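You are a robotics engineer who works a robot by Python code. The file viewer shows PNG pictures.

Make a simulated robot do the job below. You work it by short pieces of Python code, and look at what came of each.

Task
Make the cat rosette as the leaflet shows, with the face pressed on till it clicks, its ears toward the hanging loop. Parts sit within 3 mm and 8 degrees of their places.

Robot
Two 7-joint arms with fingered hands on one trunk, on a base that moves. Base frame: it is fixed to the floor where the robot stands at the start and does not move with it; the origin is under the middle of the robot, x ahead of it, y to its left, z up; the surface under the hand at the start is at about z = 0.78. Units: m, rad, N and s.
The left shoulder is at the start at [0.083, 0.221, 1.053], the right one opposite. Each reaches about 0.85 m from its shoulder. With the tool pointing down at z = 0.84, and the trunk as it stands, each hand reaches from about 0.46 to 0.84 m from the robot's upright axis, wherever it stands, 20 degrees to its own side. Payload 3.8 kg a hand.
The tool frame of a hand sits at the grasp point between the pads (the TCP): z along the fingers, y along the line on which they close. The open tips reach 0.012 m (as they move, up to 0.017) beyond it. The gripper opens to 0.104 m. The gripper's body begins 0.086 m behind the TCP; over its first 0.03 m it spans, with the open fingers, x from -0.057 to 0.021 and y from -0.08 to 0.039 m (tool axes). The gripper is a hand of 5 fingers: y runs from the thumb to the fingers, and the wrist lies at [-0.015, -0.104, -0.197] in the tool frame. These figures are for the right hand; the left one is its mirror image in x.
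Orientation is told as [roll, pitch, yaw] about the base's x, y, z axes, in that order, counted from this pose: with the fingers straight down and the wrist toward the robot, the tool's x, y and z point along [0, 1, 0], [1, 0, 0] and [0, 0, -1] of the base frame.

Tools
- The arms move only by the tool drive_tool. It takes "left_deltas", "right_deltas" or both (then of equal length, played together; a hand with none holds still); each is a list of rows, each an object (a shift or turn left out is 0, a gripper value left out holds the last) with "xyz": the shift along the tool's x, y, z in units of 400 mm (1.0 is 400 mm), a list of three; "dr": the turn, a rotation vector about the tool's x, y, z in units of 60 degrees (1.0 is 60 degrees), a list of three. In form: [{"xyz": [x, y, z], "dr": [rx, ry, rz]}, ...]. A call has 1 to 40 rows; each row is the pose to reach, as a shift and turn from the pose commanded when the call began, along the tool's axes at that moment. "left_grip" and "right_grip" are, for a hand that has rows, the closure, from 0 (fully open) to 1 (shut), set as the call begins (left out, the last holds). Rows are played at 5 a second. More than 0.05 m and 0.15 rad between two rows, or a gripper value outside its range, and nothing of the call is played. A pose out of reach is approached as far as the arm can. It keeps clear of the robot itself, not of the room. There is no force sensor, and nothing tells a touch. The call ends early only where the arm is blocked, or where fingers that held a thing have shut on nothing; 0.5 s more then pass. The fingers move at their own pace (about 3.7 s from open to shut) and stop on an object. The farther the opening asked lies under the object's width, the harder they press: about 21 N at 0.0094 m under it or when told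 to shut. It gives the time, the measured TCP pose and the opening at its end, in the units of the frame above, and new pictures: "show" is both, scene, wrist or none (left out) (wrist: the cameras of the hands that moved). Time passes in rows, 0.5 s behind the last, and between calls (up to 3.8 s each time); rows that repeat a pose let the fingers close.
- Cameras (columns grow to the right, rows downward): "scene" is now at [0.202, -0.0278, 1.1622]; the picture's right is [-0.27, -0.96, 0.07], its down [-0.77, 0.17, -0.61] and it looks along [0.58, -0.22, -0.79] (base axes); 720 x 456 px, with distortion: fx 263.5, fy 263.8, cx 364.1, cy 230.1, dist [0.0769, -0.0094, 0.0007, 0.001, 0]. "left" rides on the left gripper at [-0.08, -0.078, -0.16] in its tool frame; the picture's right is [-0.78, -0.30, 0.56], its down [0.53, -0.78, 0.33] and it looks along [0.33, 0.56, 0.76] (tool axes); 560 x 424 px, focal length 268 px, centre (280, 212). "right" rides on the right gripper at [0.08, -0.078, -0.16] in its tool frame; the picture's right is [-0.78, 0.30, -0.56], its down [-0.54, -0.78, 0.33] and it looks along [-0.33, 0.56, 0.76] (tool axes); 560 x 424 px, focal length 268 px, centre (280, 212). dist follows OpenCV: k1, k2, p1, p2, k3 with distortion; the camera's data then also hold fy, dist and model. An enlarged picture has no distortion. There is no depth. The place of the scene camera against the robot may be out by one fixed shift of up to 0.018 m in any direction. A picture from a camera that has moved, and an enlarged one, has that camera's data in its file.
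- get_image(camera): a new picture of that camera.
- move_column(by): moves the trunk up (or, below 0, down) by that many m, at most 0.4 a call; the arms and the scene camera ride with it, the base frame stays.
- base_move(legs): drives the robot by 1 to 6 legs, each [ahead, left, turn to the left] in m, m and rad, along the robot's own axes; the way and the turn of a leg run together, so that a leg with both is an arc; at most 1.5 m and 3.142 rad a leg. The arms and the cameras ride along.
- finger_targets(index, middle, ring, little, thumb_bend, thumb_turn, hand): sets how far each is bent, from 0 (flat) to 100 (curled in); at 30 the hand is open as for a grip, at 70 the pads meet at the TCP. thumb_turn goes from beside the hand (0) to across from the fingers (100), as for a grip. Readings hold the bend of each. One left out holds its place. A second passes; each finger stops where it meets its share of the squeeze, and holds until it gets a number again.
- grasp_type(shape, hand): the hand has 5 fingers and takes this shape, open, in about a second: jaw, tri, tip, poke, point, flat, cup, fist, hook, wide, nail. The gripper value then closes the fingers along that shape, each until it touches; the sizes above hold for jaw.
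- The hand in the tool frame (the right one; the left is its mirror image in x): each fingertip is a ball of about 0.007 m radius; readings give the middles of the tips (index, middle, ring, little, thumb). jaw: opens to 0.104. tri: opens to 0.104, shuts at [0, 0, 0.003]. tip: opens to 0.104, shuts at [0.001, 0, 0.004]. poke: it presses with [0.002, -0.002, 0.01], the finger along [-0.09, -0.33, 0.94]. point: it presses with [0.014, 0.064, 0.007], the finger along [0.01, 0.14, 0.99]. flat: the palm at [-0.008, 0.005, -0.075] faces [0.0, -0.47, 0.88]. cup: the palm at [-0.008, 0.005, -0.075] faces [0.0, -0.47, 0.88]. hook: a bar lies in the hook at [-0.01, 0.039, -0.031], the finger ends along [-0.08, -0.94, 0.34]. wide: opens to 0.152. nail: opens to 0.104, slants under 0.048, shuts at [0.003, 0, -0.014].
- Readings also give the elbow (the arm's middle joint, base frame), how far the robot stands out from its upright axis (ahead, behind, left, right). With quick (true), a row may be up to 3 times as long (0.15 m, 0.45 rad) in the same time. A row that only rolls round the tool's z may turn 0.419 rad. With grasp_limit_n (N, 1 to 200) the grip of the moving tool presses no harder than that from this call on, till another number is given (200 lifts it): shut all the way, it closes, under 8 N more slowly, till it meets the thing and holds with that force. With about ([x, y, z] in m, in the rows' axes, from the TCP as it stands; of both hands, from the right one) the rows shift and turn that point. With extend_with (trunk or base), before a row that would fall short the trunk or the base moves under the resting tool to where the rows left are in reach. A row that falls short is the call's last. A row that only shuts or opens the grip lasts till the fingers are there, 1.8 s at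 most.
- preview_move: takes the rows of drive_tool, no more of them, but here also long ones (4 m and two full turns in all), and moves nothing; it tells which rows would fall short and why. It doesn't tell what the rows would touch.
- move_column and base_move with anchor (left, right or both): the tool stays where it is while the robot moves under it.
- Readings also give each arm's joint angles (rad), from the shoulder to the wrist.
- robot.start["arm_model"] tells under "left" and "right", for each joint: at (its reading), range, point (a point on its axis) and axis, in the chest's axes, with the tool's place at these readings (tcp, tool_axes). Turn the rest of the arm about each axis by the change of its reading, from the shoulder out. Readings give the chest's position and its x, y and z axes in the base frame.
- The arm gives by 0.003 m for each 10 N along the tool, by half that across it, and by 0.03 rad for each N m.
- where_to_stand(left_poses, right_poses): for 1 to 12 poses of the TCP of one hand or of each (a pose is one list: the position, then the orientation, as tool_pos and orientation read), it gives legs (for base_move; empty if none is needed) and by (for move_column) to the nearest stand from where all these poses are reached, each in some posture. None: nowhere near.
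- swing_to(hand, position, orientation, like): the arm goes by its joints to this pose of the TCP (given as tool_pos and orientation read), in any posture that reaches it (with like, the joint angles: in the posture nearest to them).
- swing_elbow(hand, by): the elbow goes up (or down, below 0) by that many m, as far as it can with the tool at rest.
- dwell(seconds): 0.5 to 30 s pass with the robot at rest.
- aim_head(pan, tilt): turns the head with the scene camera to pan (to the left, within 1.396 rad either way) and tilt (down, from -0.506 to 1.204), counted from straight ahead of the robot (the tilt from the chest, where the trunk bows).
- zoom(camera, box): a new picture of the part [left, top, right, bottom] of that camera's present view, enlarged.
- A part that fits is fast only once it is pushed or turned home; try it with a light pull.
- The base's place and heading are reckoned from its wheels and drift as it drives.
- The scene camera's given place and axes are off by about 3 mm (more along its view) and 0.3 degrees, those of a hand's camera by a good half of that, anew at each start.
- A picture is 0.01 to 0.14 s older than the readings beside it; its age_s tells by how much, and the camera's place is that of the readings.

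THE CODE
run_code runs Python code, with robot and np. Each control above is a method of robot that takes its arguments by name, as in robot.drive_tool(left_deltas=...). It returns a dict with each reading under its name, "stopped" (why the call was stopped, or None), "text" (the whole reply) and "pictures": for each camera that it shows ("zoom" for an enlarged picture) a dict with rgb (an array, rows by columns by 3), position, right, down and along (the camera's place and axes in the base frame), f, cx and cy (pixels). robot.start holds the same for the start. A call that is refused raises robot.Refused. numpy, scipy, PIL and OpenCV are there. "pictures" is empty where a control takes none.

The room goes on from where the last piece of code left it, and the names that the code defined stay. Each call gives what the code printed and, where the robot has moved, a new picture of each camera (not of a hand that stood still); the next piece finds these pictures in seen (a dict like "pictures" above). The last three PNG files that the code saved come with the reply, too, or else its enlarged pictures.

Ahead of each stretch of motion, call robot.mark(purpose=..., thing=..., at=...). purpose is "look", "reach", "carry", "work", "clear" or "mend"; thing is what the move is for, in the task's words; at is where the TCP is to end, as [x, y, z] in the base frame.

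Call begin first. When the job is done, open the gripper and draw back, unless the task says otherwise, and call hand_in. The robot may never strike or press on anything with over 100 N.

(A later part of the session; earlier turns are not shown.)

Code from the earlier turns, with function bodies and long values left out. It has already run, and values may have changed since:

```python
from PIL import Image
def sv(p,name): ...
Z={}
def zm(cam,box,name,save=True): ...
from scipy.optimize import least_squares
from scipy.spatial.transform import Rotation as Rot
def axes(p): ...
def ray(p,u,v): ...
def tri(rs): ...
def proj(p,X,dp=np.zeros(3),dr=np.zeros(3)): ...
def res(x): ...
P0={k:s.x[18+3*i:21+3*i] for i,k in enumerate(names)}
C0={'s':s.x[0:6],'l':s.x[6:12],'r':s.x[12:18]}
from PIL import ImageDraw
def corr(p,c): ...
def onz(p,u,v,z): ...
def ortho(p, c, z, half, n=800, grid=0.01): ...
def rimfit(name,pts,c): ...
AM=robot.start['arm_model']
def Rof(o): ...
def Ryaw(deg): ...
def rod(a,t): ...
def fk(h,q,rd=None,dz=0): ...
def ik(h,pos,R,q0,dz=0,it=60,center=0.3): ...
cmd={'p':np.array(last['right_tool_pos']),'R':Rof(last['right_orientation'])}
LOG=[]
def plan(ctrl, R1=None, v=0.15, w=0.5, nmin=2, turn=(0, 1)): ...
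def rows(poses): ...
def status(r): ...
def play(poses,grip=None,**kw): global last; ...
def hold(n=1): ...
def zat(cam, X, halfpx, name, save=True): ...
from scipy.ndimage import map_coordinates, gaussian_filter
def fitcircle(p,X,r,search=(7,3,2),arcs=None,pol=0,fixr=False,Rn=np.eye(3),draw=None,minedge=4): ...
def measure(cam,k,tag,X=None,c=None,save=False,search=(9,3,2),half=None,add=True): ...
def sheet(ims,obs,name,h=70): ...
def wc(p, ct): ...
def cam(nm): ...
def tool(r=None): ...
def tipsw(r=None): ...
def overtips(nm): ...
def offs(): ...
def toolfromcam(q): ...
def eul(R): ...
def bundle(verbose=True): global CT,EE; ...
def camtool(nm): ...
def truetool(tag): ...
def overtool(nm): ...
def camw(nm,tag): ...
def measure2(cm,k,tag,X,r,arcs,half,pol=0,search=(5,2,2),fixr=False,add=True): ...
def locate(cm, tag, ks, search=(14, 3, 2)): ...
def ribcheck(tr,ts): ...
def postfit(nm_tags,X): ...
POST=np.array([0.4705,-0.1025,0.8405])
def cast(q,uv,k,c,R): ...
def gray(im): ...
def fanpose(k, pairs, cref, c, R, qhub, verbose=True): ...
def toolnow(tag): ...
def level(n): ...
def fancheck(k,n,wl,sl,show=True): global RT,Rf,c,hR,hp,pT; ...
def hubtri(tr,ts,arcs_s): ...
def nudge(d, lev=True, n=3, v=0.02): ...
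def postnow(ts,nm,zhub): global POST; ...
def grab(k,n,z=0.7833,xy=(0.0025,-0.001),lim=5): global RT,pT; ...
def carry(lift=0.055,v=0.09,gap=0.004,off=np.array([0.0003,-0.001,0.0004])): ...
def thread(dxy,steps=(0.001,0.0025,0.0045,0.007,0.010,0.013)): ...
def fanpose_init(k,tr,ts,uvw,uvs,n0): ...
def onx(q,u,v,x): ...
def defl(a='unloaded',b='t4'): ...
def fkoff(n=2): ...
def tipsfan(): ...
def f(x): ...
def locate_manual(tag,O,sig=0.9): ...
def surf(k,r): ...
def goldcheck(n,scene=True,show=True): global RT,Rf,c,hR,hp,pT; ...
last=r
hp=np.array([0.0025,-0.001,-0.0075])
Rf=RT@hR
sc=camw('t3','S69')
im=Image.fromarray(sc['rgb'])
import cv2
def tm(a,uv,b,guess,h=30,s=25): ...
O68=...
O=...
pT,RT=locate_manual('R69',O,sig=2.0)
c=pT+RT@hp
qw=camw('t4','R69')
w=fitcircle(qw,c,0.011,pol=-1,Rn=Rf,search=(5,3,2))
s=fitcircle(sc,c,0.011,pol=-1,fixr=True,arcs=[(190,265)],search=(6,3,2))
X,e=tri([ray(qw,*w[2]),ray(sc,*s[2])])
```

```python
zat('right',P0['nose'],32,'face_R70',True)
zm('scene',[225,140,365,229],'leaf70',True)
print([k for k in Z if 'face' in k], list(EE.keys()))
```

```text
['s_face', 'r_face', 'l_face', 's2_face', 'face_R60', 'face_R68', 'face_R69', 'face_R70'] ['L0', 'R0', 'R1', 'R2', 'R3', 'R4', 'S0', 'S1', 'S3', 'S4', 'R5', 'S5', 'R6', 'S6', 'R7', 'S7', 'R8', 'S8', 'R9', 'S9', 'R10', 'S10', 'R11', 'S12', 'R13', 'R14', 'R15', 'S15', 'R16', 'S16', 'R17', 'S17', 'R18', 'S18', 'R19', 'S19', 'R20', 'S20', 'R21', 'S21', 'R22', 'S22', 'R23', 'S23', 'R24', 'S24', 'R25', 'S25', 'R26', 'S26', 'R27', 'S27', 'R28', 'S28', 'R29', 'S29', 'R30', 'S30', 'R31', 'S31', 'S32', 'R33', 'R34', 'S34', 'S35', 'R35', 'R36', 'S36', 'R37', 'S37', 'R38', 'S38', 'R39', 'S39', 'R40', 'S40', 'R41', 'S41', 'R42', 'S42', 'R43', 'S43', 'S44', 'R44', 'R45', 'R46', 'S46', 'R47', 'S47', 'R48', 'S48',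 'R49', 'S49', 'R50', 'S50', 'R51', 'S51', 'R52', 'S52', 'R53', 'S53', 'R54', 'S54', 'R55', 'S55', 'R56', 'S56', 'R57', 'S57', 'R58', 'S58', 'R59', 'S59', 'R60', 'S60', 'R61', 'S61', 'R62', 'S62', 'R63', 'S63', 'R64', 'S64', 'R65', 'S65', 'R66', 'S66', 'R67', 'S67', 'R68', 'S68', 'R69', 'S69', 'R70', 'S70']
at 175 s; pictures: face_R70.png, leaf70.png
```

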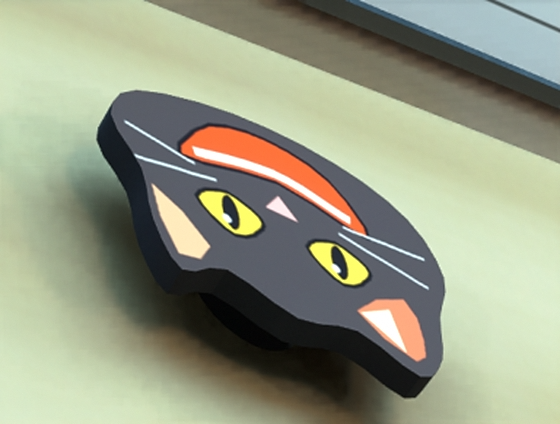

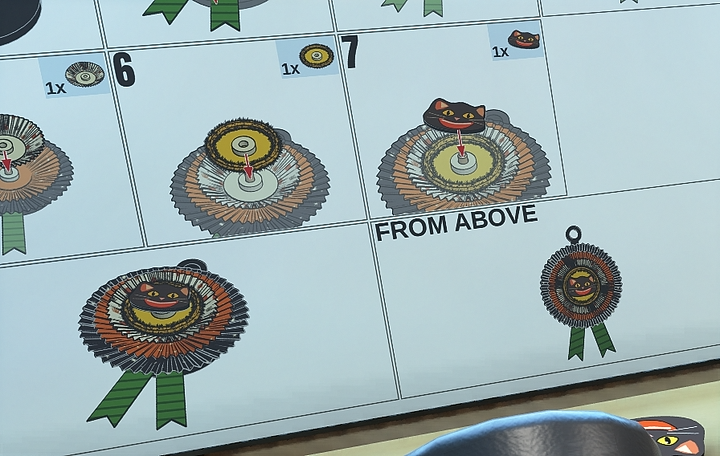

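```python
FC=np.array([0.7235,-0.1675,0.8013])
views=[('l_face','L0'),('r_face','R0'),('s2_face','S1'),('face_R60','R60')]
ims=[]
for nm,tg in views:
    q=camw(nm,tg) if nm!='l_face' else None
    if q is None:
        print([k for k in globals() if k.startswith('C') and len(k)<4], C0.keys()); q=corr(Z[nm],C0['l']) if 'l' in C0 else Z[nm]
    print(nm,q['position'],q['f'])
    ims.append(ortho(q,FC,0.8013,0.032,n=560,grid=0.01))
W=Image.new('RGB',(1120,1120))
for i,im in enumerate(ims): W.paste(im,((i%2)*560,(i//2)*560))
W.save('a.png')
def gam(p,g=0.5): return Image.fromarray((255*(p['rgb']/255.)**g).astype(np.uint8))
W=Image.new('RGB',(1280,880))
W.paste(gam(Z['face_R60']),(0,0)); W.paste(gam(Z['face_R70']),(0,430)); W.paste(gam(Z['s2_face']),(560,0)); W.paste(gam(Z['face_R68']),(560,456)); W.save('b.png')
```

```text
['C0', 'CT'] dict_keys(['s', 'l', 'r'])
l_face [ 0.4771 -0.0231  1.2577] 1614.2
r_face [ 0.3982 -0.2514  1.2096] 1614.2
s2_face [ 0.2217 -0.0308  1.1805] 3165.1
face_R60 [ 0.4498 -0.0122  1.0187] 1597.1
at 175 s; pictures: a.png, b.png
```

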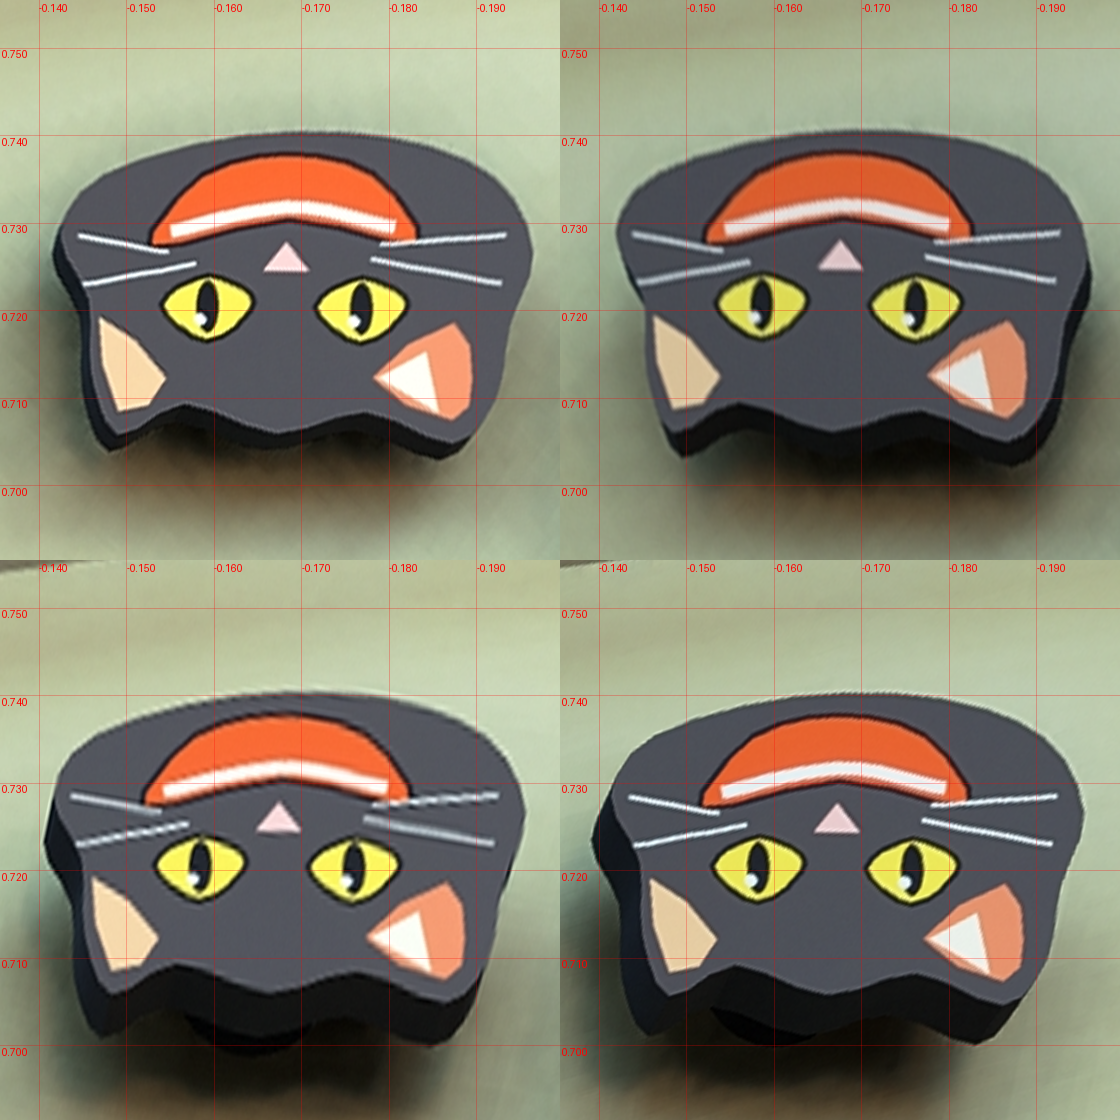

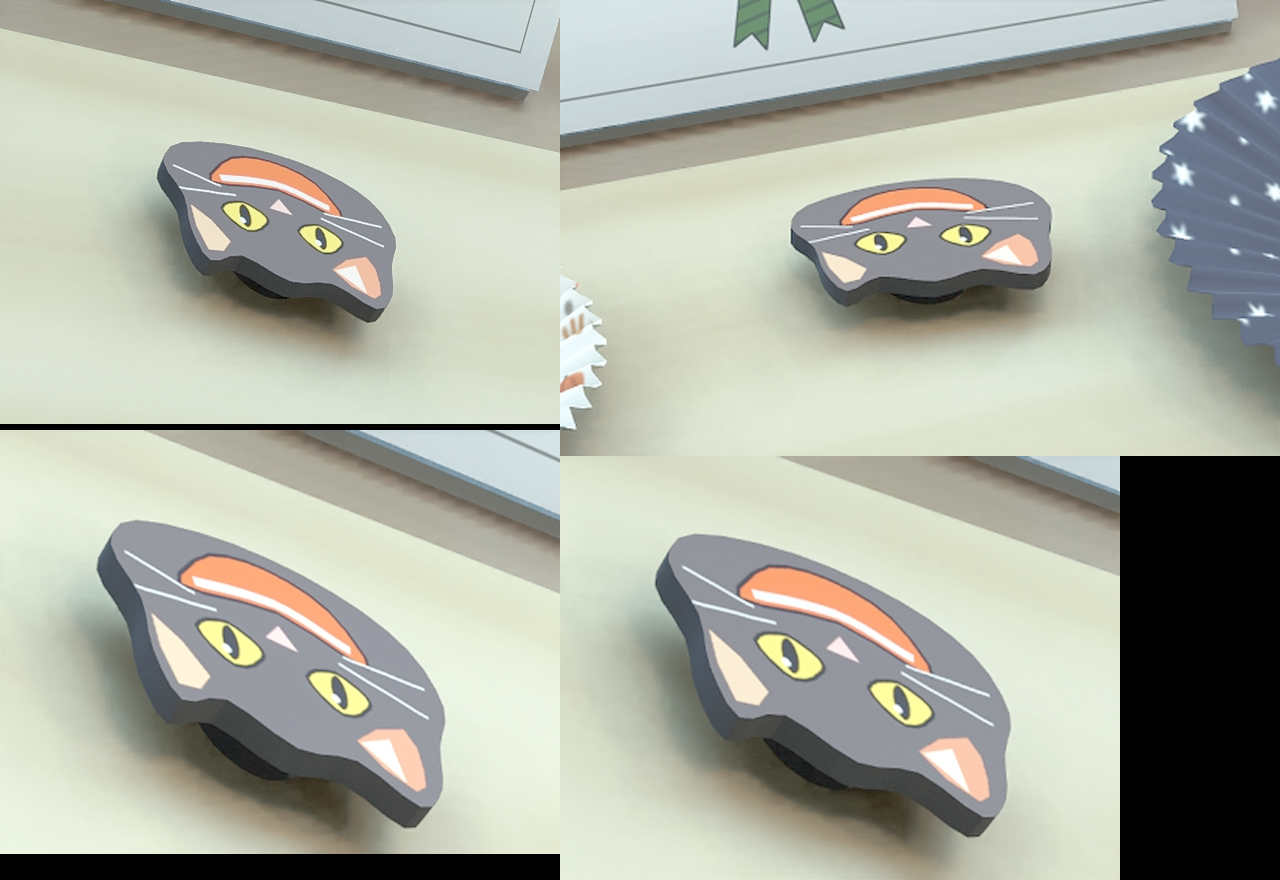

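```python
FZ=0.8008
views=[('r_face','R0'),('s2_face','S1'),('face_R60','R60'),('face_R68','R68'),('face_R69','R69'),('face_R70','R70')]
Qs={nm:camw(nm,tg) for nm,tg in views}; Qs['l_face']=corr(Z['l_face'],C0['l'])
N=640; HALF=0.032
def o2w(px): px=np.asarray(px,float); return np.stack([FC[0]-(px[...,1]-N/2)*2*HALF/N,FC[1]-(px[...,0]-N/2)*2*HALF/N],-1)
Or={k:np.array(ortho(q,FC,FZ,HALF,n=N,grid=0)) for k,q in Qs.items()}
ref=cv2.cvtColor(Or['face_R68'],cv2.COLOR_RGB2GRAY).astype(np.float32)
mask=np.zeros((N,N),np.uint8); mask[170:440,100:540]=1
pts={}
for k,q in Qs.items():
    g=cv2.cvtColor(Or[k],cv2.COLOR_RGB2GRAY).astype(np.float32)
    cc,Wm=cv2.findTransformECC(ref,g,np.eye(2,3,dtype=np.float32),cv2.MOTION_AFFINE,(3,200,1e-6),mask,9)
    sh=Wm@[N/2,N/2,1]-N/2; off=o2w(sh+N/2)-FC[:2]
    print(k,round(cc,3),Wm[:,:2].ravel().round(4),(off*1000).round(2))
    if k in('r_face','l_face'): continue
    az=np.degrees(np.arctan2(*(q['position'][:2]-FC[:2])[::-1])); hw=36 if k in('s2_face','face_R60') else 44
    a=np.radians(np.arange(az-hw,az+hw,3)); P=[]
    im=gaussian_filter(q['rgb'].astype(float).sum(2),0.6)
    for t in a:
        rr=np.arange(0.0095,0.0135,0.00005); X=np.c_[0.723+off[0]+rr*np.cos(t),-0.1675+off[1]+rr*np.sin(t),0*rr+FZ-0.012]
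        uv=proj(q,X); v=np.log(map_coordinates(im,[uv[:,1]-0.5,uv[:,0]-0.5],order=3)+10); i=np.gradient(v).argmax(); P.append(X[i,:2]-off)
    pts[k]=np.array(P)
for r_ in (None,0.010,0.011,0.012):
    for k in list(pts)+['all']:
        P=np.vstack(list(pts.values())) if k=='all' else pts[k]
        s=least_squares(lambda x:np.linalg.norm(P*1000-x[:2],axis=1)-(x[2] if r_ is None else r_*1000),[723,-167.5,11],loss='cauchy',f_scale=0.1)
        print(r_,k,s.x.round(2),np.median(abs(s.fun)).round(3))
Image.fromarray(Or['face_R68']).resize((960,960),Image.BICUBIC).save('a.png')
```

```text
r_face 0.998 [1.0007 0.001  0.0008 1.0003] [ 0.26 -0.04]
s2_face 0.995 [ 0.9992 -0.0001  0.0017  0.9974] [ 0.31 -0.13]
face_R60 0.999 [1.0016 0.0004 0.0011 1.0016] [ 0.14 -0.1 ]
face_R68 1.0 [1. 0. 0. 1.] [ 0. -0.]
face_R69 1.0 [1.0007 0.0002 0.     1.0013] [ 0.09 -0.04]
face_R70 0.999 [1.0006 0.002  0.0008 0.9966] [ 0.21 -0.42]
l_face 0.998 [1.0013 0.0004 0.0016 1.0001] [-0.09 -0.95]
None s2_face [ 721.92 -166.97   12.26] 0.042
None face_R60 [ 717.84 -165.98    8.14] 0.177
None face_R68 [ 721.8  -168.59   12.15] 0.533
None face_R69 [ 721.45 -167.01   11.29] 0.799
None face_R70 [ 721.23 -167.68   11.65] 0.272
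None all [ 719.61 -166.35    9.85] 0.422
0.01 s2_face [ 719.73 -166.28   11.  ] 0.216
0.01 face_R60 [ 719.78 -166.35   11.  ] 0.144
0.01 face_R68 [ 720.04 -165.73   11.  ] 0.656
0.01 face_R69 [ 719.93 -166.48   11.  ] 0.696
0.01 face_R70 [ 719.68 -166.53   11.  ] 0.338
0.01 all [ 719.72 -166.5    11.  ] 0.378
0.011 s2_face [ 720.62 -166.78   11.  ] 0.138
0.011 face_R60 [ 720.6  -168.55   11.  ] 0.696
0.011 face_R68 [ 720.92 -166.61   11.  ] 0.558
0.011 face_R69 [ 721.16 -167.39   11.  ] 0.656
0.011 face_R70 [ 720.51 -170.39   11.  ] 0.937
0.011 all [ 720.63 -167.02   11.  ] 0.341
0.012 s2_face [ 721.65 -166.94   11.  ] 0.035
0.012 face_R60 [ 721.58 -167.49   11.  ] 0.246
0.012 face_R68 [ 721.68 -168.46   11.  ] 0.519
0.012 face_R69 [ 721.92 -168.68   11.  ] 0.834
0.012 face_R70 [ 721.59 -167.93   11.  ] 0.347
0.012 all [ 721.64 -167.43   11.  ] 0.398
at 175 s; pictures: a.png
```

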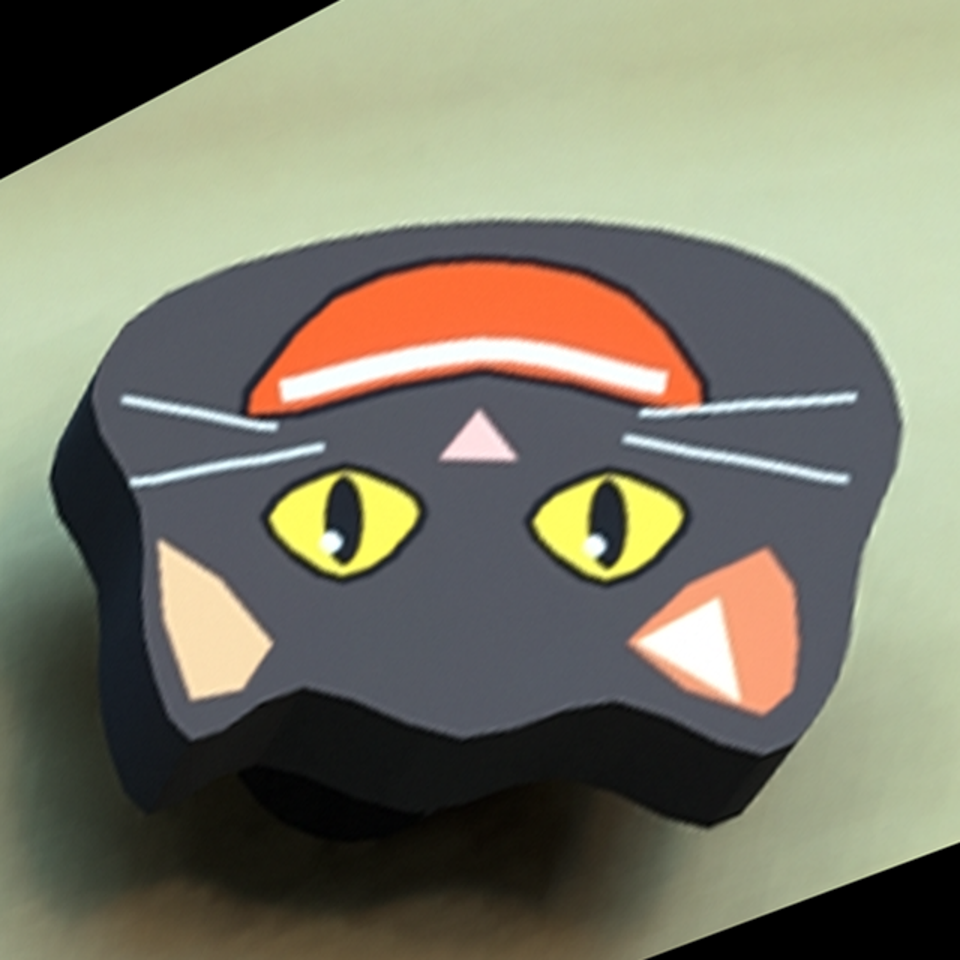

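```python
W=Image.new('RGB',(1200,1200)); SC=np.array([0.716,-0.166])
for i,k in enumerate(['s2_face','face_R60','face_R68','face_R70']):
    q=dict(Qs[k]); q['rgb']=np.clip(255*(q['rgb']/70.)**0.7,0,255).astype(np.uint8)
    im=ortho(q,SC,FZ-0.012,0.015,n=600,grid=0.005); d=ImageDraw.Draw(im)
    for p in pts[k]:
        u,v=(SC[1]-p[1])/0.03*600+300,(SC[0]-p[0])/0.03*600+300; d.ellipse([u-1,v-1,u+1,v+1],fill=(255,255,0))
    W.paste(im,((i%2)*600,(i//2)*600))
W.save('a.png')
```

```text
at 175 s; pictures: a.png
```

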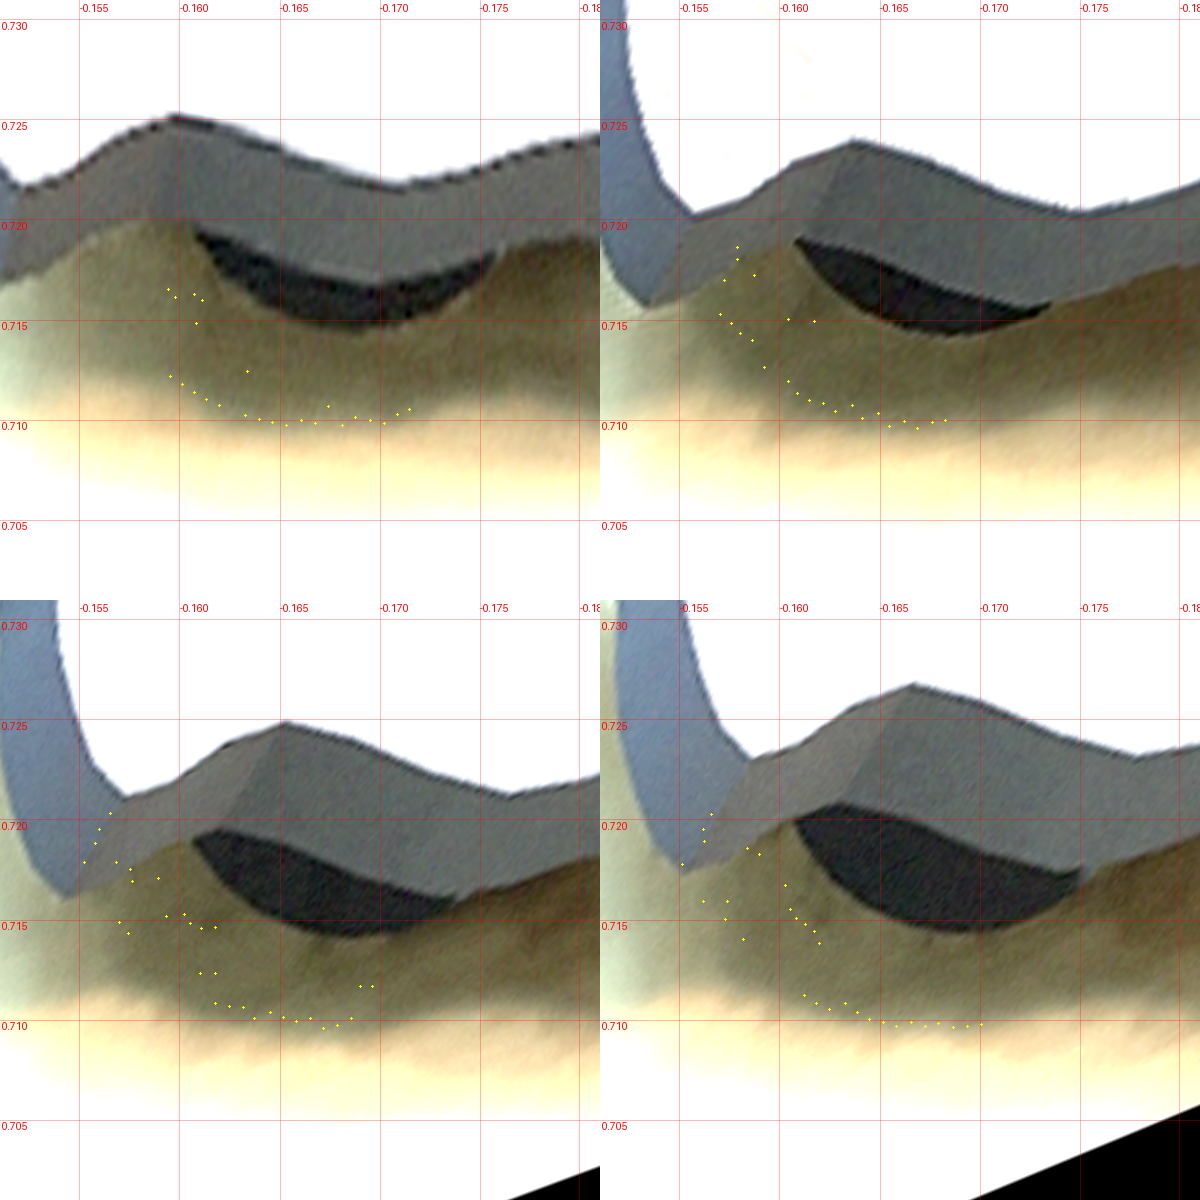

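```python
offs={}
for k,q in Qs.items():
    g=cv2.cvtColor(Or[k],cv2.COLOR_RGB2GRAY).astype(np.float32)
    cc,Wm=cv2.findTransformECC(ref,g,np.eye(2,3,dtype=np.float32),cv2.MOTION_AFFINE,(3,200,1e-6),mask,9)
    sh=Wm@[N/2,N/2,1]-N/2; off=o2w(sh+N/2)-FC[:2]; offs[k]=off
    if k in('r_face','l_face'): continue
    a=np.radians(np.arange(124,222 if k in('s2_face','face_R70') else 205,3)); P=[]
    im=gaussian_filter(q['rgb'].astype(float)[...,:2].sum(2),0.6)
    for t in a:
        rr=np.arange(0.008,0.0105,0.00002); X=np.c_[0.7233+off[0]+rr*np.cos(t),-0.1685+off[1]+rr*np.sin(t),0*rr+FZ-0.012]
        uv=proj(q,X); v=map_coordinates(im,[uv[:,1]-0.5,uv[:,0]-0.5],order=3); i=np.gradient(v).argmax(); P.append(X[i,:2]-off)
    pts[k]=np.array(P)
for r_ in (None,0.009):
    for k in list(pts)+['all']:
        P=np.vstack(list(pts.values())) if k=='all' else pts[k]
        s=least_squares(lambda x:np.linalg.norm(P*1000-x[:2],axis=1)-(x[2] if r_ is None else r_*1000),[723,-168.5,9],loss='cauchy',f_scale=0.1)
        print(r_,k,s.x.round(2),np.median(abs(s.fun)).round(3))
OL=o2w(np.array([(193,741),(230,722),(270,698),(303,686),(350,698),(410,724),(465,740),(515,728),(565,709),(615,701),(660,715),(715,742),(762,754),(795,742),(825,692),(850,637),(858,575),(868,525),(892,478),(902,425),(892,378),(868,330),(835,296),(780,264),(710,239),(620,224),(520,218),(420,223),(330,238),(240,263),(170,292),(125,327),(102,365),(92,397),(103,436),(128,476),(141,515),(143,590),(148,640),(168,705)])/1.5)
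x,y=OL.T; x1,y1=np.roll(x,-1),np.roll(y,-1); cr=x*y1-x1*y; A=cr.sum()/2
print('centroid',((x+x1)*cr).sum()/6/A,((y+y1)*cr).sum()/6/A,'bbox',OL.min(0),OL.max(0),(OL.min(0)+OL.max(0))/2)
print('eyes',o2w(np.array([(344,523),(609,526),(479,408),(440,461),(517,462)])/1.5))
```

```text
None s2_face [ 722.96 -168.54    8.82] 0.042
None face_R60 [ 722.95 -168.48    8.85] 0.023
None face_R68 [ 723.29 -168.69    9.18] 0.034
None face_R69 [ 723.01 -168.52    8.91] 0.039
None face_R70 [ 723.08 -168.59    8.97] 0.028
None all [ 723.04 -168.55    8.93] 0.035
0.009 s2_face [ 723.16 -168.56    9.  ] 0.064
0.009 face_R60 [ 723.11 -168.53    9.  ] 0.022
0.009 face_R68 [ 723.11 -168.62    9.  ] 0.023
0.009 face_R69 [ 723.1  -168.55    9.  ] 0.04
0.009 face_R70 [ 723.12 -168.59    9.  ] 0.029
0.009 all [ 723.12 -168.57    9.  ] 0.034
centroid 0.7236238734506177 -0.16905006278647922 bbox [ 0.7052 -0.1956] [ 0.741  -0.1416] [ 0.7231 -0.1686]
eyes [[ 0.7206 -0.1584]
 [ 0.7204 -0.1761]
 [ 0.7283 -0.1674]
 [ 0.7248 -0.1648]
 [ 0.7247 -0.17  ]]
at 175 s; pictures: none, as the robot has not moved
```

```python
SOCK=np.array([0.7231,-0.1686,FZ])
seenw=set()
for l in LOG:
    r=l[1]; k=[x for x in r if 'tip' in x and 'right' in x][0]; b=[x for x in r if 'bend' in x and 'right' in x][0]; w=[x for x in r if ('width' in x or 'open' in x) and 'right' in x][0]
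    key=(round(r[w],3),r[b][1]>95)
    if key in seenw: continue
    seenw.add(key); T=np.array(r[k])*1000
    print(r['time_s'],r[w],r[b],'idx',T[0],'mid',T[1],'th',T[4])
print(AM['right']['range'])
q=np.array(last['right_joint angles'])
for yaw in (0,-5,5):
    print('pick',yaw,ik('right',np.array([0.7235,-0.167,0.802]),Ryaw(yaw),q))
for z in (0.87,0.846):
  qq=q.copy()
  for yaw in range(-45,-181,-15):
    qq,e,m,el=ik('right',np.array([0.471,-0.103,z]),Ryaw(yaw),qq); print(z,yaw,qq.round(2),round(e,4),round(m,2),el.round(2))
```

```text
4.6 0.0717 [43.0, 43.0, 95.0, 96.0, 42.0, 99.0] idx [ 9.1 41.9  3.7] mid [-9.3 42.   3.6] th [ -0.3 -43.1   2.6]
7.8 0.0482 [52.0, 53.0, 96.0, 98.0, 51.0, 100.0] idx [ 9.  31.1  3.5] mid [-8.3 30.   3.1] th [  0.1 -34.3   2.8]
9.2 0.0466 [52.0, 53.0, 100.0, 100.0, 51.0, 99.0] idx [ 9.1 30.7  3.3] mid [-8.5 29.5  4.7] th [  1.3 -34.7   2.8]
12.9 0.0463 [53.0, 53.0, 100.0, 100.0, 51.0, 100.0] idx [ 8.6 28.6  3.8] mid [-8.5 29.5  4.7] th [  1.3 -34.7   2.8]
19.8 0.0562 [47.0, 48.0, 97.0, 99.0, 50.0, 100.0] idx [ 7.8 36.7  3.7] mid [-8.  35.9  2.9] th [ -0.7 -31.7   3.1]
21.8 0.0698 [43.0, 43.0, 95.0, 96.0, 43.0, 99.0] idx [ 7.1 41.8  3. ] mid [-8.3 41.7  4. ] th [  0.6 -43.5   3.4]
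24.7 0.0282 [59.0, 59.0, 95.0, 96.0, 59.0, 100.0] idx [ 9.  21.1  4.1] mid [-7.8 21.1  4.1] th [ -0.5 -22.    3.2]
27.8 0.0099 [66.0, 68.0, 99.0, 100.0, 64.0, 100.0] idx [ 9.7 11.   4.9] mid [-8.8 10.   4. ] th [ -1.  -16.8   3. ]
29.3 0.0073 [71.0, 70.0, 99.0, 100.0, 66.0, 100.0] idx [8.8 5.4 3.3] mid [-8.5  8.4  3.6] th [  0.  -10.7   2. ]
34.8 0.0313 [70.0, 93.0, 95.0, 96.0, 50.0, 100.0] idx [  2.1  22.8 -13.9] mid [ -8.5  -3.7 -47. ] th [  1.4 -25.1 -15.2]
37.8 0.0169 [73.0, 94.0, 96.0, 97.0, 50.0, 100.0] idx [  3.2  14.5 -14.3] mid [ -8.5  -3.7 -48.8] th [  3.5 -17.5 -15.4]
39.4 0.0139 [73.0, 99.0, 100.0, 100.0, 50.0, 100.0] idx [  2.6  14.3 -13. ] mid [ -8.2  -3.2 -57.5] th [  2.8 -16.7 -13.7]
53.0 0.0303 [70.0, 93.0, 95.0, 96.0, 50.0, 100.0] idx [  2.1  21.8 -14.2] mid [ -9.8  -3.9 -47.5] th [  2.2 -24.8 -14.5]
54.5 0.0162 [73.0, 95.0, 97.0, 98.0, 50.0, 100.0] idx [  2.7  15.2 -13.8] mid [ -8.4  -4.3 -50.3] th [  3.5 -17.3 -15. ]
55.9 0.015 [73.0, 100.0, 100.0, 100.0, 50.0, 100.0] idx [  3.7  14.4 -13. ] mid [ -7.6  -3.4 -56.6] th [  3.5 -17.3 -15. ]
69.6 0.0321 [70.0, 93.0, 95.0, 96.0, 50.0, 100.0] idx [  2.   22.3 -14.5] mid [ -8.8  -3.9 -46.8] th [  1.3 -23.6 -14.9]
70.9 0.0181 [73.0, 98.0, 99.0, 100.0, 50.0, 100.0] idx [  3.2  15.4 -15.4] mid [ -8.9  -3.4 -54.5] th [  2.9 -14.9 -15.5]
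73.0 0.0 [76.0, 93.0, 95.0, 96.0, 52.0, 100.0] idx [  4.9   4.9 -13. ] mid [ -8.2  -4.3 -46.8] th [  3.   -6.9 -14.2]
74.3 0.0257 [71.0, 93.0, 95.0, 96.0, 50.0, 100.0] idx [  2.1  19.5 -14.7] mid [ -8.3  -4.6 -47. ] th [  3.1 -20.9 -15.2]
76.8 0.115 [27.0, 27.0, 26.0, 27.0, 14.0, 97.0] idx [ 5.9 64.6 -1.2] mid [-11.3  64.9   1.1] th [ -0.1 -64.1  -2.2]
80.3 0.0836 [41.0, 42.0, 44.0, 46.0, 35.0, 98.0] idx [ 6.2 45.8  3.7] mid [-10.9  44.3   3.4] th [ -0.4 -51.9   3.6]
83.7 0.1257 [25.0, 25.0, 23.0, 19.0, 0.0, 100.0] idx [ 6.5 68.2 -3.1] mid [-11.5  68.7  -3. ] th [ -0.4 -70.3  -3.9]
93.1 0.0242 [71.0, 93.0, 95.0, 96.0, 50.0, 100.0] idx [  3.5  19.4 -13.4] mid [ -9.7  -4.1 -47.7] th [  3.2 -19.4 -14.6]
95.7 0.0228 [72.0, 93.0, 95.0, 96.0, 50.0, 100.0] idx [  3.7  19.2 -14.8] mid [ -9.7  -4.1 -47.7] th [  2.2 -20.2 -15. ]
97.9 0.0255 [71.0, 93.0, 95.0, 96.0, 50.0, 100.0] idx [  1.1  20.2 -13.2] mid [ -9.7  -4.1 -47.7] th [  2.9 -19.8 -14.2]
105.9 0.0126 [64.0, 65.0, 98.0, 99.0, 65.0, 100.0] idx [ 9.7 14.3  5. ] mid [-8.6 12.7  4.4] th [ -0.1 -15.    3. ]
107.2 0.0143 [64.0, 65.0, 97.0, 98.0, 65.0, 100.0] idx [ 8.8 13.4  3.4] mid [-8.9 14.   3.1] th [ -0.1 -15.    3. ]
110.2 0.065 [45.0, 45.0, 95.0, 96.0, 45.0, 99.0] idx [ 9.4 39.6  3.8] mid [-7.9 38.2  4.1] th [  0.1 -40.7   2.5]
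114.0 0.0523 [50.0, 51.0, 98.0, 99.0, 51.0, 100.0] idx [ 8.9 32.9  4. ] mid [-8.2 31.7  3.8] th [  0.2 -35.3   2.5]
115.6 0.0355 [56.0, 57.0, 95.0, 96.0, 57.0, 100.0] idx [ 9.  25.1  3.7] mid [-8.7 24.5  4.1] th [  0.2 -26.1   3.4]
119.6 0.097 [31.0, 30.0, 95.0, 96.0, 35.0, 97.0] idx [ 8.8 57.1  2.9] mid [-9.1 59.1  3.5] th [ -0.1 -58.9   1.5]
134.0 0.0214 [72.0, 93.0, 95.0, 96.0, 50.0, 100.0] idx [  3.1  18.3 -12.8] mid [ -9.1  -4.  -47.4] th [  1.7 -18.7 -14.9]
138.9 0.0179 [72.0, 93.0, 95.0, 96.0, 50.0, 100.0] idx [  3.8  16.2 -12.9] mid [ -9.1  -4.  -47.4] th [  1.9 -16.4 -12.6]
142.2 0.0119 [71.0, 93.0, 95.0, 96.0, 58.0, 100.0] idx [ 8.  14.9 -4.4] mid [ -9.1  -4.  -47.4] th [ -0.7 -10.   -4.1]
148.7 0.0113 [72.0, 99.0, 100.0, 100.0, 53.0, 100.0] idx [  2.6  16.6 -11.2] mid [ -7.6  -3.3 -56.9] th [  0.9 -11.8  -9.9]
162.5 0.02 [72.0, 93.0, 95.0, 96.0, 50.0, 100.0] idx [  2.6  18.  -13.1] mid [ -9.2  -2.5 -46.5] th [  2.5 -18.2 -15.6]
164.5 0.0224 [72.0, 93.0, 95.0, 96.0, 50.0, 100.0] idx [  1.7  18.1 -13.7] mid [ -9.2  -2.5 -46.5] th [  2.9 -18.7 -15.2]
[[-1.15192, 2.96706], [-0.40143, 2.56563], [-2.56563, 2.56563], [0.03491, 2.51327], [-2.86234, 2.86234], [-2.00713, 2.00713], [-3.00197, 3.00197]]
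pick 0 (array([ 1.8199,  0.5694, -1.7303,  1.2201, -1.9887,  0.9306, -2.3044]), np.float64(1.9490168295414056e-16), np.float64(0.6975998275791824), array([ 0.3425, -0.354 ,  1.0482]))
pick -5 (array([ 1.8207,  0.5528, -1.7316,  1.2211, -2.0366,  0.9793, -2.1923]), np.float64(1.0313226316198365e-16), np.float64(0.8096632360285798), array([ 0.3446, -0.3496,  1.0484]))
pick 5 (array([ 1.8236,  0.5818, -1.737 ,  1.2128, -1.9252,  0.8825, -2.4251]), np.float64(8.38559873837473e-17), np.float64(0.5768215219577097), array([ 0.3408, -0.3573,  1.049 ]))
0.87 -45 [ 2.34  0.52 -2.02  2.12 -1.76  1.63 -0.84] 0.0 0.38 [ 0.32 -0.34  1.18]
0.87 -60 [ 2.38  0.41 -2.07  2.01 -1.59  1.67 -0.64] 0.0 0.34 [ 0.32 -0.31  1.19]
0.87 -75 [ 2.4   0.33 -2.11  1.9  -1.42  1.7  -0.47] 0.0 0.31 [ 0.33 -0.29  1.2 ]
0.87 -90 [ 2.39  0.27 -2.14  1.78 -1.27  1.74 -0.31] 0.0 0.27 [ 0.33 -0.27  1.2 ]
0.87 -105 [ 2.37  0.24 -2.16  1.67 -1.13  1.77 -0.15] 0.0 0.23 [ 0.34 -0.27  1.19]
0.87 -120 [ 2.34  0.22 -2.17  1.57 -1.    1.81  0.02] 0.0 0.2 [ 0.34 -0.26  1.18]
0.87 -135 [ 2.31  0.24 -2.16  1.49 -0.89  1.83  0.21] 0.0 0.18 [ 0.35 -0.27  1.17]
0.87 -150 [ 2.26  0.28 -2.14  1.43 -0.81  1.83  0.41] 0.0 0.18 [ 0.35 -0.28  1.16]
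0.87 -165 [ 2.21  0.34 -2.09  1.4  -0.75  1.81  0.63] 0.0 0.2 [ 0.35 -0.29  1.15]
0.87 -180 [ 2.16  0.42 -2.02  1.4  -0.72  1.76  0.86] 0.0 0.24 [ 0.35 -0.32  1.13]
0.846 -45 [ 2.29  0.51 -2.04  2.12 -1.82  1.62 -0.8 ] 0.0 0.39 [ 0.33 -0.34  1.16]
0.846 -60 [ 2.33  0.4  -2.08  2.01 -1.64  1.65 -0.6 ] 0.0 0.36 [ 0.33 -0.31  1.18]
0.846 -75 [ 2.34  0.32 -2.12  1.9  -1.47  1.69 -0.43] 0.0 0.32 [ 0.34 -0.29  1.18]
0.846 -90 [ 2.33  0.27 -2.14  1.78 -1.31  1.72 -0.28] 0.0 0.29 [ 0.34 -0.27  1.18]
0.846 -105 [ 2.31  0.24 -2.16  1.67 -1.17  1.75 -0.12] 0.0 0.25 [ 0.34 -0.27  1.18]
0.846 -120 [ 2.28  0.23 -2.16  1.57 -1.05  1.78  0.05] 0.0 0.22 [ 0.35 -0.26  1.17]
0.846 -135 [ 2.25  0.24 -2.16  1.49 -0.94  1.8   0.22] 0.0 0.2 [ 0.35 -0.27  1.16]
0.846 -150 [ 2.2   0.28 -2.13  1.43 -0.85  1.8   0.42] 0.0 0.2 [ 0.35 -0.28  1.15]
0.846 -165 [ 2.16  0.34 -2.08  1.4  -0.79  1.78  0.63] 0.0 0.23 [ 0.35 -0.29  1.13]
0.846 -180 [ 2.11  0.42 -2.01  1.4  -0.76  1.73  0.86] 0.0 0.27 [ 0.35 -0.32  1.12]
at 175 s; pictures: none, as the robot has not moved
```

```python
p0=cmd['p'].copy(); tg=np.array([0.67,-0.160,0.872])
robot.mark(purpose="clear",thing="gold tinsel disc",at=[float(x) for x in p0+[0,0,0.03]])
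pl=hold(2)+plan([p0+[0,0,0.03]],v=0.035)
play(pl,grip=1-0.024/0.104)
pT,RT=toolnow('R71'); zat('right',np.r_[POST[:2],0.833],65,'t4',True)
qw=camw('t4','R71')
h=fitcircle(qw,np.r_[POST[:2],0.8328],0.011,pol=-1,search=(9,3,2)); a=fitcircle(qw,POST,0.0028,search=(6,2,1.5),fixr=True,minedge=1.5); print(h,a)
```

```text
t 177.5 stopped None | pos [0.4726, -0.1062, 0.8545] ori deg [ -0.29  -0.29 -33.  ] meas-cmd mm [ 1.6 -0.7 -0.9]
 width 0.0243 bend [71.0, 93.0, 95.0, 96.0, 50.0, 100.0] 
 tips [[0.0032, 0.0185, -0.0136], [-0.0092, -0.0037, -0.0469], [-0.0253, -0.0067, -0.0556], [-0.037, -0.0086, -0.062], [0.0021, -0.0213, -0.0151]] 
 q [2.051, 0.674, -1.789, 2.201, -2.04, 1.735, -1.066] chest [0.0423, -0.0002, 1.0643]
(array([ 0.4718, -0.1032,  0.8328]), np.float64(0.011017766210208082), array([284.4804, 208.5288]), '90/90') (array([ 0.4714, -0.1031,  0.8405]), 0.0028, array([306.1745, 203.3587]), '75/90')
at 178 s; pictures: scene, right, t4.png
```

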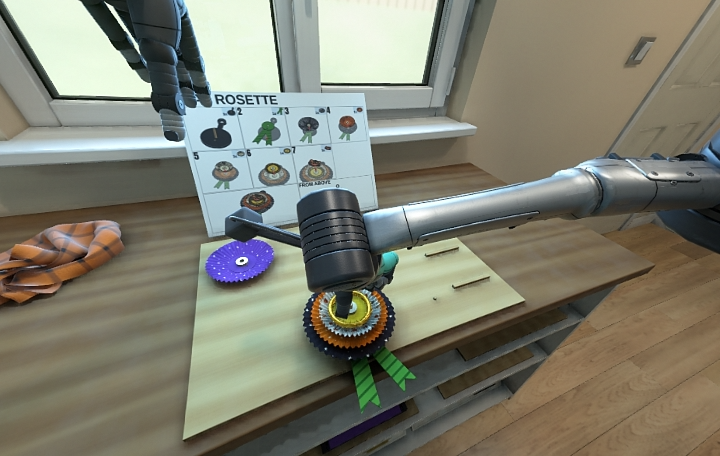

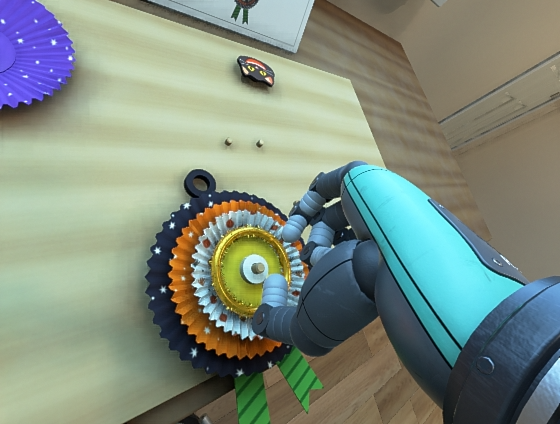

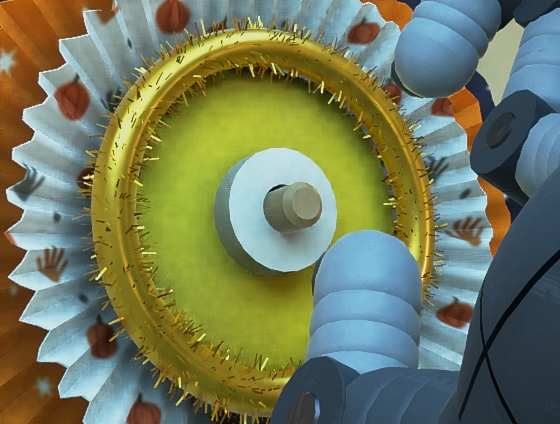

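```python
robot.mark(purpose="reach",thing="cat face",at=[0.7235,-0.1667,0.8022])
tg=np.array([0.708,-0.166,0.848])
pl=plan([cmd['p']+[0.02,-0.005,0.015],[0.66,-0.157,0.872],tg],Ryaw(0),v=0.14)
pv=robot.preview_move(right_deltas=rows(pl))['text']; print(pv[:80]); assert pv.startswith('every')
play(pl,grip=1-0.055/0.104)
last=robot.grasp_type(shape='tri',hand='right'); LOG.append((dict(cmd),{k:v for k,v in last.items() if k!='pictures'})); status(last)
pT,RT=toolnow('R72'); zat('right',SOCK,50,'face_R72',True)
locate('scene','S72',['purple']); zat('scene',POST,60,'t3',True); postnow('S72','t3',0.8328)
```

```text
every row is in reach
right fingertips at the last pose, as now bent (base frame
t 179.8 stopped None | pos [0.7089, -0.1654, 0.8471] ori deg [0.06 0.06 0.06] meas-cmd mm [ 0.9  0.6 -0.9]
 width 0.0553 bend [54.0, 93.0, 95.0, 96.0, 38.0, 100.0] 
 tips [[-0.0004, 0.0339, -0.0079], [-0.0092, -0.0037, -0.0469], [-0.0253, -0.0067, -0.0556], [-0.037, -0.0086, -0.062], [0.0003, -0.0357, -0.01]] 
 q [1.927, 0.621, -1.761, 1.33, -1.932, 0.995, -2.281] chest [0.0435, 0.0009, 1.0666]
t 180.7 stopped None | pos [0.7092, -0.1653, 0.8473] ori deg [ 0.17  0.06 -0.06] meas-cmd mm [ 1.2  0.7 -0.7]
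 width 0.097 bend [30.0, 34.0, 95.0, 96.0, 34.0, 97.0] 
 tips [[0.0083, 0.0594, 0.0029], [-0.0094, 0.0524, 0.0054], [-0.0253, -0.0067, -0.0556], [-0.037, -0.0086, -0.062], [0.001, -0.0593, 0.0022]] 
 q [1.927, 0.621, -1.761, 1.33, -1.934, 0.995, -2.279] chest [0.0435, 0.0009, 1.0666]
  S72_purple [ 0.1 -0.   0. ] r 11.04 90/90 True
S72 [-0.03  0.02 -0.03  0.01  0.07  0.04] cost 0.0
post [ 0.4711 -0.103   0.8405] 54/54 hub (at nominal z) [ 0.4717 -0.103   0.8328] 0.011010908944518023 90/90
at 181 s; pictures: scene, right, face_R72.png, t3.png, a.png
```

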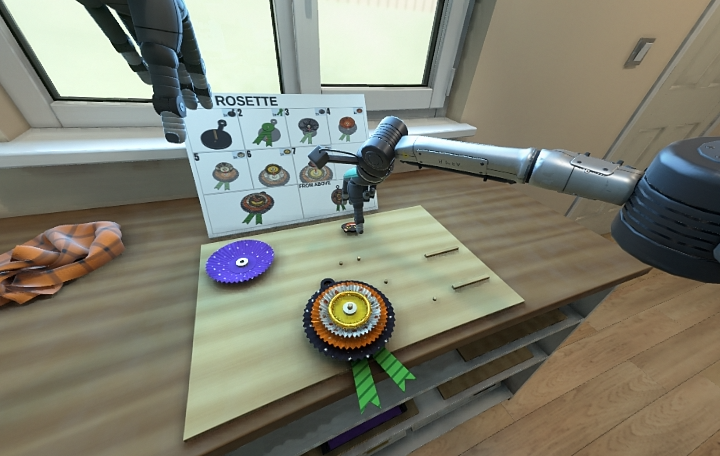

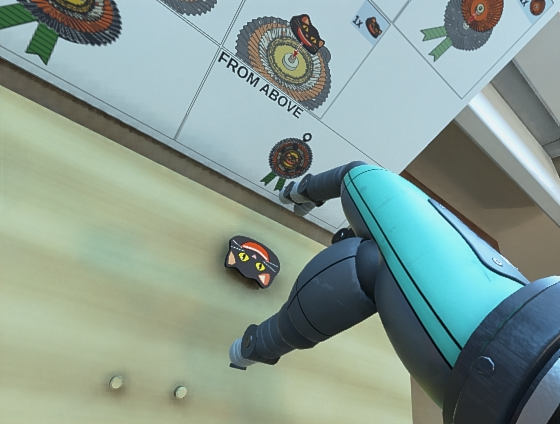

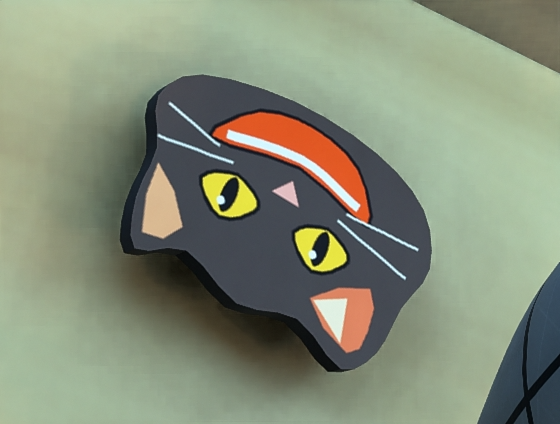

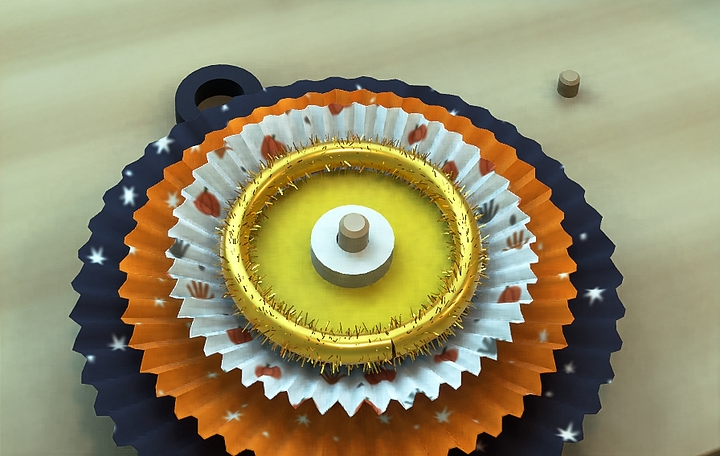

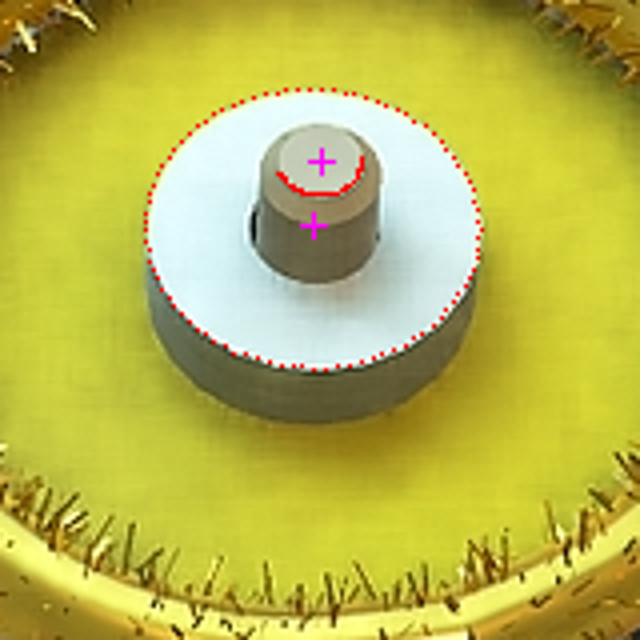

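```python
Z['ros_S72']=Z['t3']; sc=camw('ros_S72','S72')
lp=fitcircle(sc,P0['loop'],0.014,arcs=[(-60,60)],pol=1,search=(12,3,2),fixr=True); print(lp)
lp2=fitcircle(sc,lp[0],0.008,arcs=[(-70,70)],pol=1,search=(6,3,2),minedge=1); print(lp2)
LOOP=lp[0]; LOOPA=np.degrees(np.arctan2(*(LOOP-POST)[1::-1])); print('loop dir',LOOPA)
# reference texture of the face, centred on the socket, from the close view
q72=camw('face_R72','R72'); g=cv2.cvtColor(np.array(ortho(q72,FC,FZ,HALF,n=N,grid=0)),cv2.COLOR_RGB2GRAY).astype(np.float32)
cc,Wm=cv2.findTransformECC(ref,g,np.eye(2,3,dtype=np.float32),cv2.MOTION_AFFINE,(3,200,1e-6),mask,9); print(cc,Wm)
off72=o2w(Wm@[N/2,N/2,1])-FC[:2]; print(off72*1000)
def facewarp(q,c_,R_,n=N):
    t=(np.arange(n)+0.5-n/2)*2*HALF/n
    L=np.stack([np.repeat(-t[:,None],n,1),np.repeat(-t[None,:],n,0),np.zeros((n,n))],-1)
    uv=proj(q,c_+L@R_.T).astype(np.float32); return cv2.remap(q['rgb'],uv[...,0]-0.5,uv[...,1]-0.5,cv2.INTER_CUBIC)
FREF=facewarp(q72,SOCK+np.r_[off72,0],np.eye(3))
feat=np.array([(270,518),(420,515),(344,478),(335,550),(535,522),(685,517),(608,478),(600,552),(479,440),(160,545),(195,695),(268,642),(240,685),(635,642),(718,603),(740,698),(768,552),(795,690),(252,408),(285,390),(662,384),(700,398),(487,355),(128,400),(137,483),(320,447),(630,438),(843,480),(852,397),(487,262)])/1.5
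FL=np.c_[o2w(feat)-SOCK[:2],np.zeros(len(feat))]; FP=np.c_[-FL[:,1],-FL[:,0]]*N/2/HALF+N/2
def facepose(cams,c_,R_,its=(40,10,5),thr=0.88,fixR=False):
    for sr in its:
        obs=[]
        for q in cams:
            B=facewarp(q,c_,R_); o=[]
            for L,(u,v) in zip(FL,FP):
                u,v=int(round(u)),int(round(v)); h=20; s=min(sr,u-h,N-u-h)
                M=cv2.matchTemplate(B[v-h-s:v+h+s,u-h-s:u+h+s],FREF[v-h:v+h,u-h:u+h],cv2.TM_CCOEFF_NORMED); _,m,_,(x,y)=cv2.minMaxLoc(M)
                if m<thr or min(x,y)<1 or max(x,y)>2*s-1: continue
                dx=0.5*(M[y,x-1]-M[y,x+1])/(M[y,x-1]-2*M[y,x]+M[y,x+1]); dy=0.5*(M[y-1,x]-M[y+1,x])/(M[y-1,x]-2*M[y,x]+M[y+1,x])
                d=np.array([-(y+dy-s),-(x+dx-s),0])*2*HALF/N; o.append((L,proj(q,c_+R_@(L+d))))
            obs.append(o)
        def f(e):
            Rn=Rot.from_rotvec(e[3:]).as_matrix()@R_
            return np.concatenate([(proj(q,c_+e[:3]+np.array([a for a,b in o])@Rn.T)-np.array([b for a,b in o])).ravel() for q,o in zip(cams,obs) if o]+[e[3:]*(1e4 if fixR else 1)])
        s=least_squares(f,np.zeros(6),loss='cauchy',f_scale=0.5,x_scale=[0.001]*3+[0.02]*3)
        c_=c_+s.x[:3]; R_=Rot.from_rotvec(s.x[3:]).as_matrix()@R_
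    print('face centre',c_,'euler',Rot.from_matrix(R_).as_euler('xyz',degrees=True).round(2),'matches',[len(o) for o in obs],'res %.2f'%np.median(abs(s.fun)))
    return c_,R_
for k in Qs: print(k,end=' '); facepose([Qs[k]],SOCK,np.eye(3))
zat('scene',SOCK,40,'face_S72',True)
facepose([q72,camw('face_S72','S72')],SOCK,np.eye(3))
facepose([Qs['s2_face'],Qs['r_face'],Qs['face_R60'],Qs['face_R68']],SOCK,np.eye(3));
```

```text
(array([ 0.5585, -0.0814,  0.7968]), 0.014, array([219.8044,  97.6012]), '40/40')
(array([ 0.5586, -0.0814,  0.7968]), np.float64(0.007908253980298917), array([219.7289,  97.5102]), '47/47')
loop dir 13.876831219714855
0.9961029277118101 [[ 1.0001  0.0012  5.894 ]
 [ 0.0013  0.9996 -3.8918]]
[ 0.3629 -0.6292]
r_face face centre [ 0.7233 -0.1686  0.8008] euler [-0.09 -0.05 -0.04] matches [28] res 0.04
s2_face face centre [ 0.724  -0.1689  0.8003] euler [-0.08  0.04 -0.09] matches [29] res 0.04
face_R60 face centre [ 0.7226 -0.1684  0.8013] euler [ 0.01 -0.03  0.03] matches [30] res 0.04
face_R68 face centre [ 0.7232 -0.1687  0.8007] euler [-0.03 -0.07  0.03] matches [30] res 0.03
face_R69 face centre [ 0.723  -0.1685  0.8009] euler [-0.01 -0.08  0.06] matches [30] res 0.02
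face_R70 face centre [ 0.7232 -0.1689  0.8009] euler [-0.01  0.09  0.02] matches [30] res 0.05
l_face face centre [ 0.7228 -0.1694  0.8011] euler [ 0.01 -0.1  -0.01] matches [30] res 0.02
face centre [ 0.7235 -0.1693  0.8007] euler [-0.04  0.01 -0.01] matches [30, 1] res 0.02
face centre [ 0.7233 -0.1687  0.8007] euler [-0.05 -0.06 -0.02] matches [29, 28, 30, 30] res 0.22
at 181 s; pictures: face_S72.png
```

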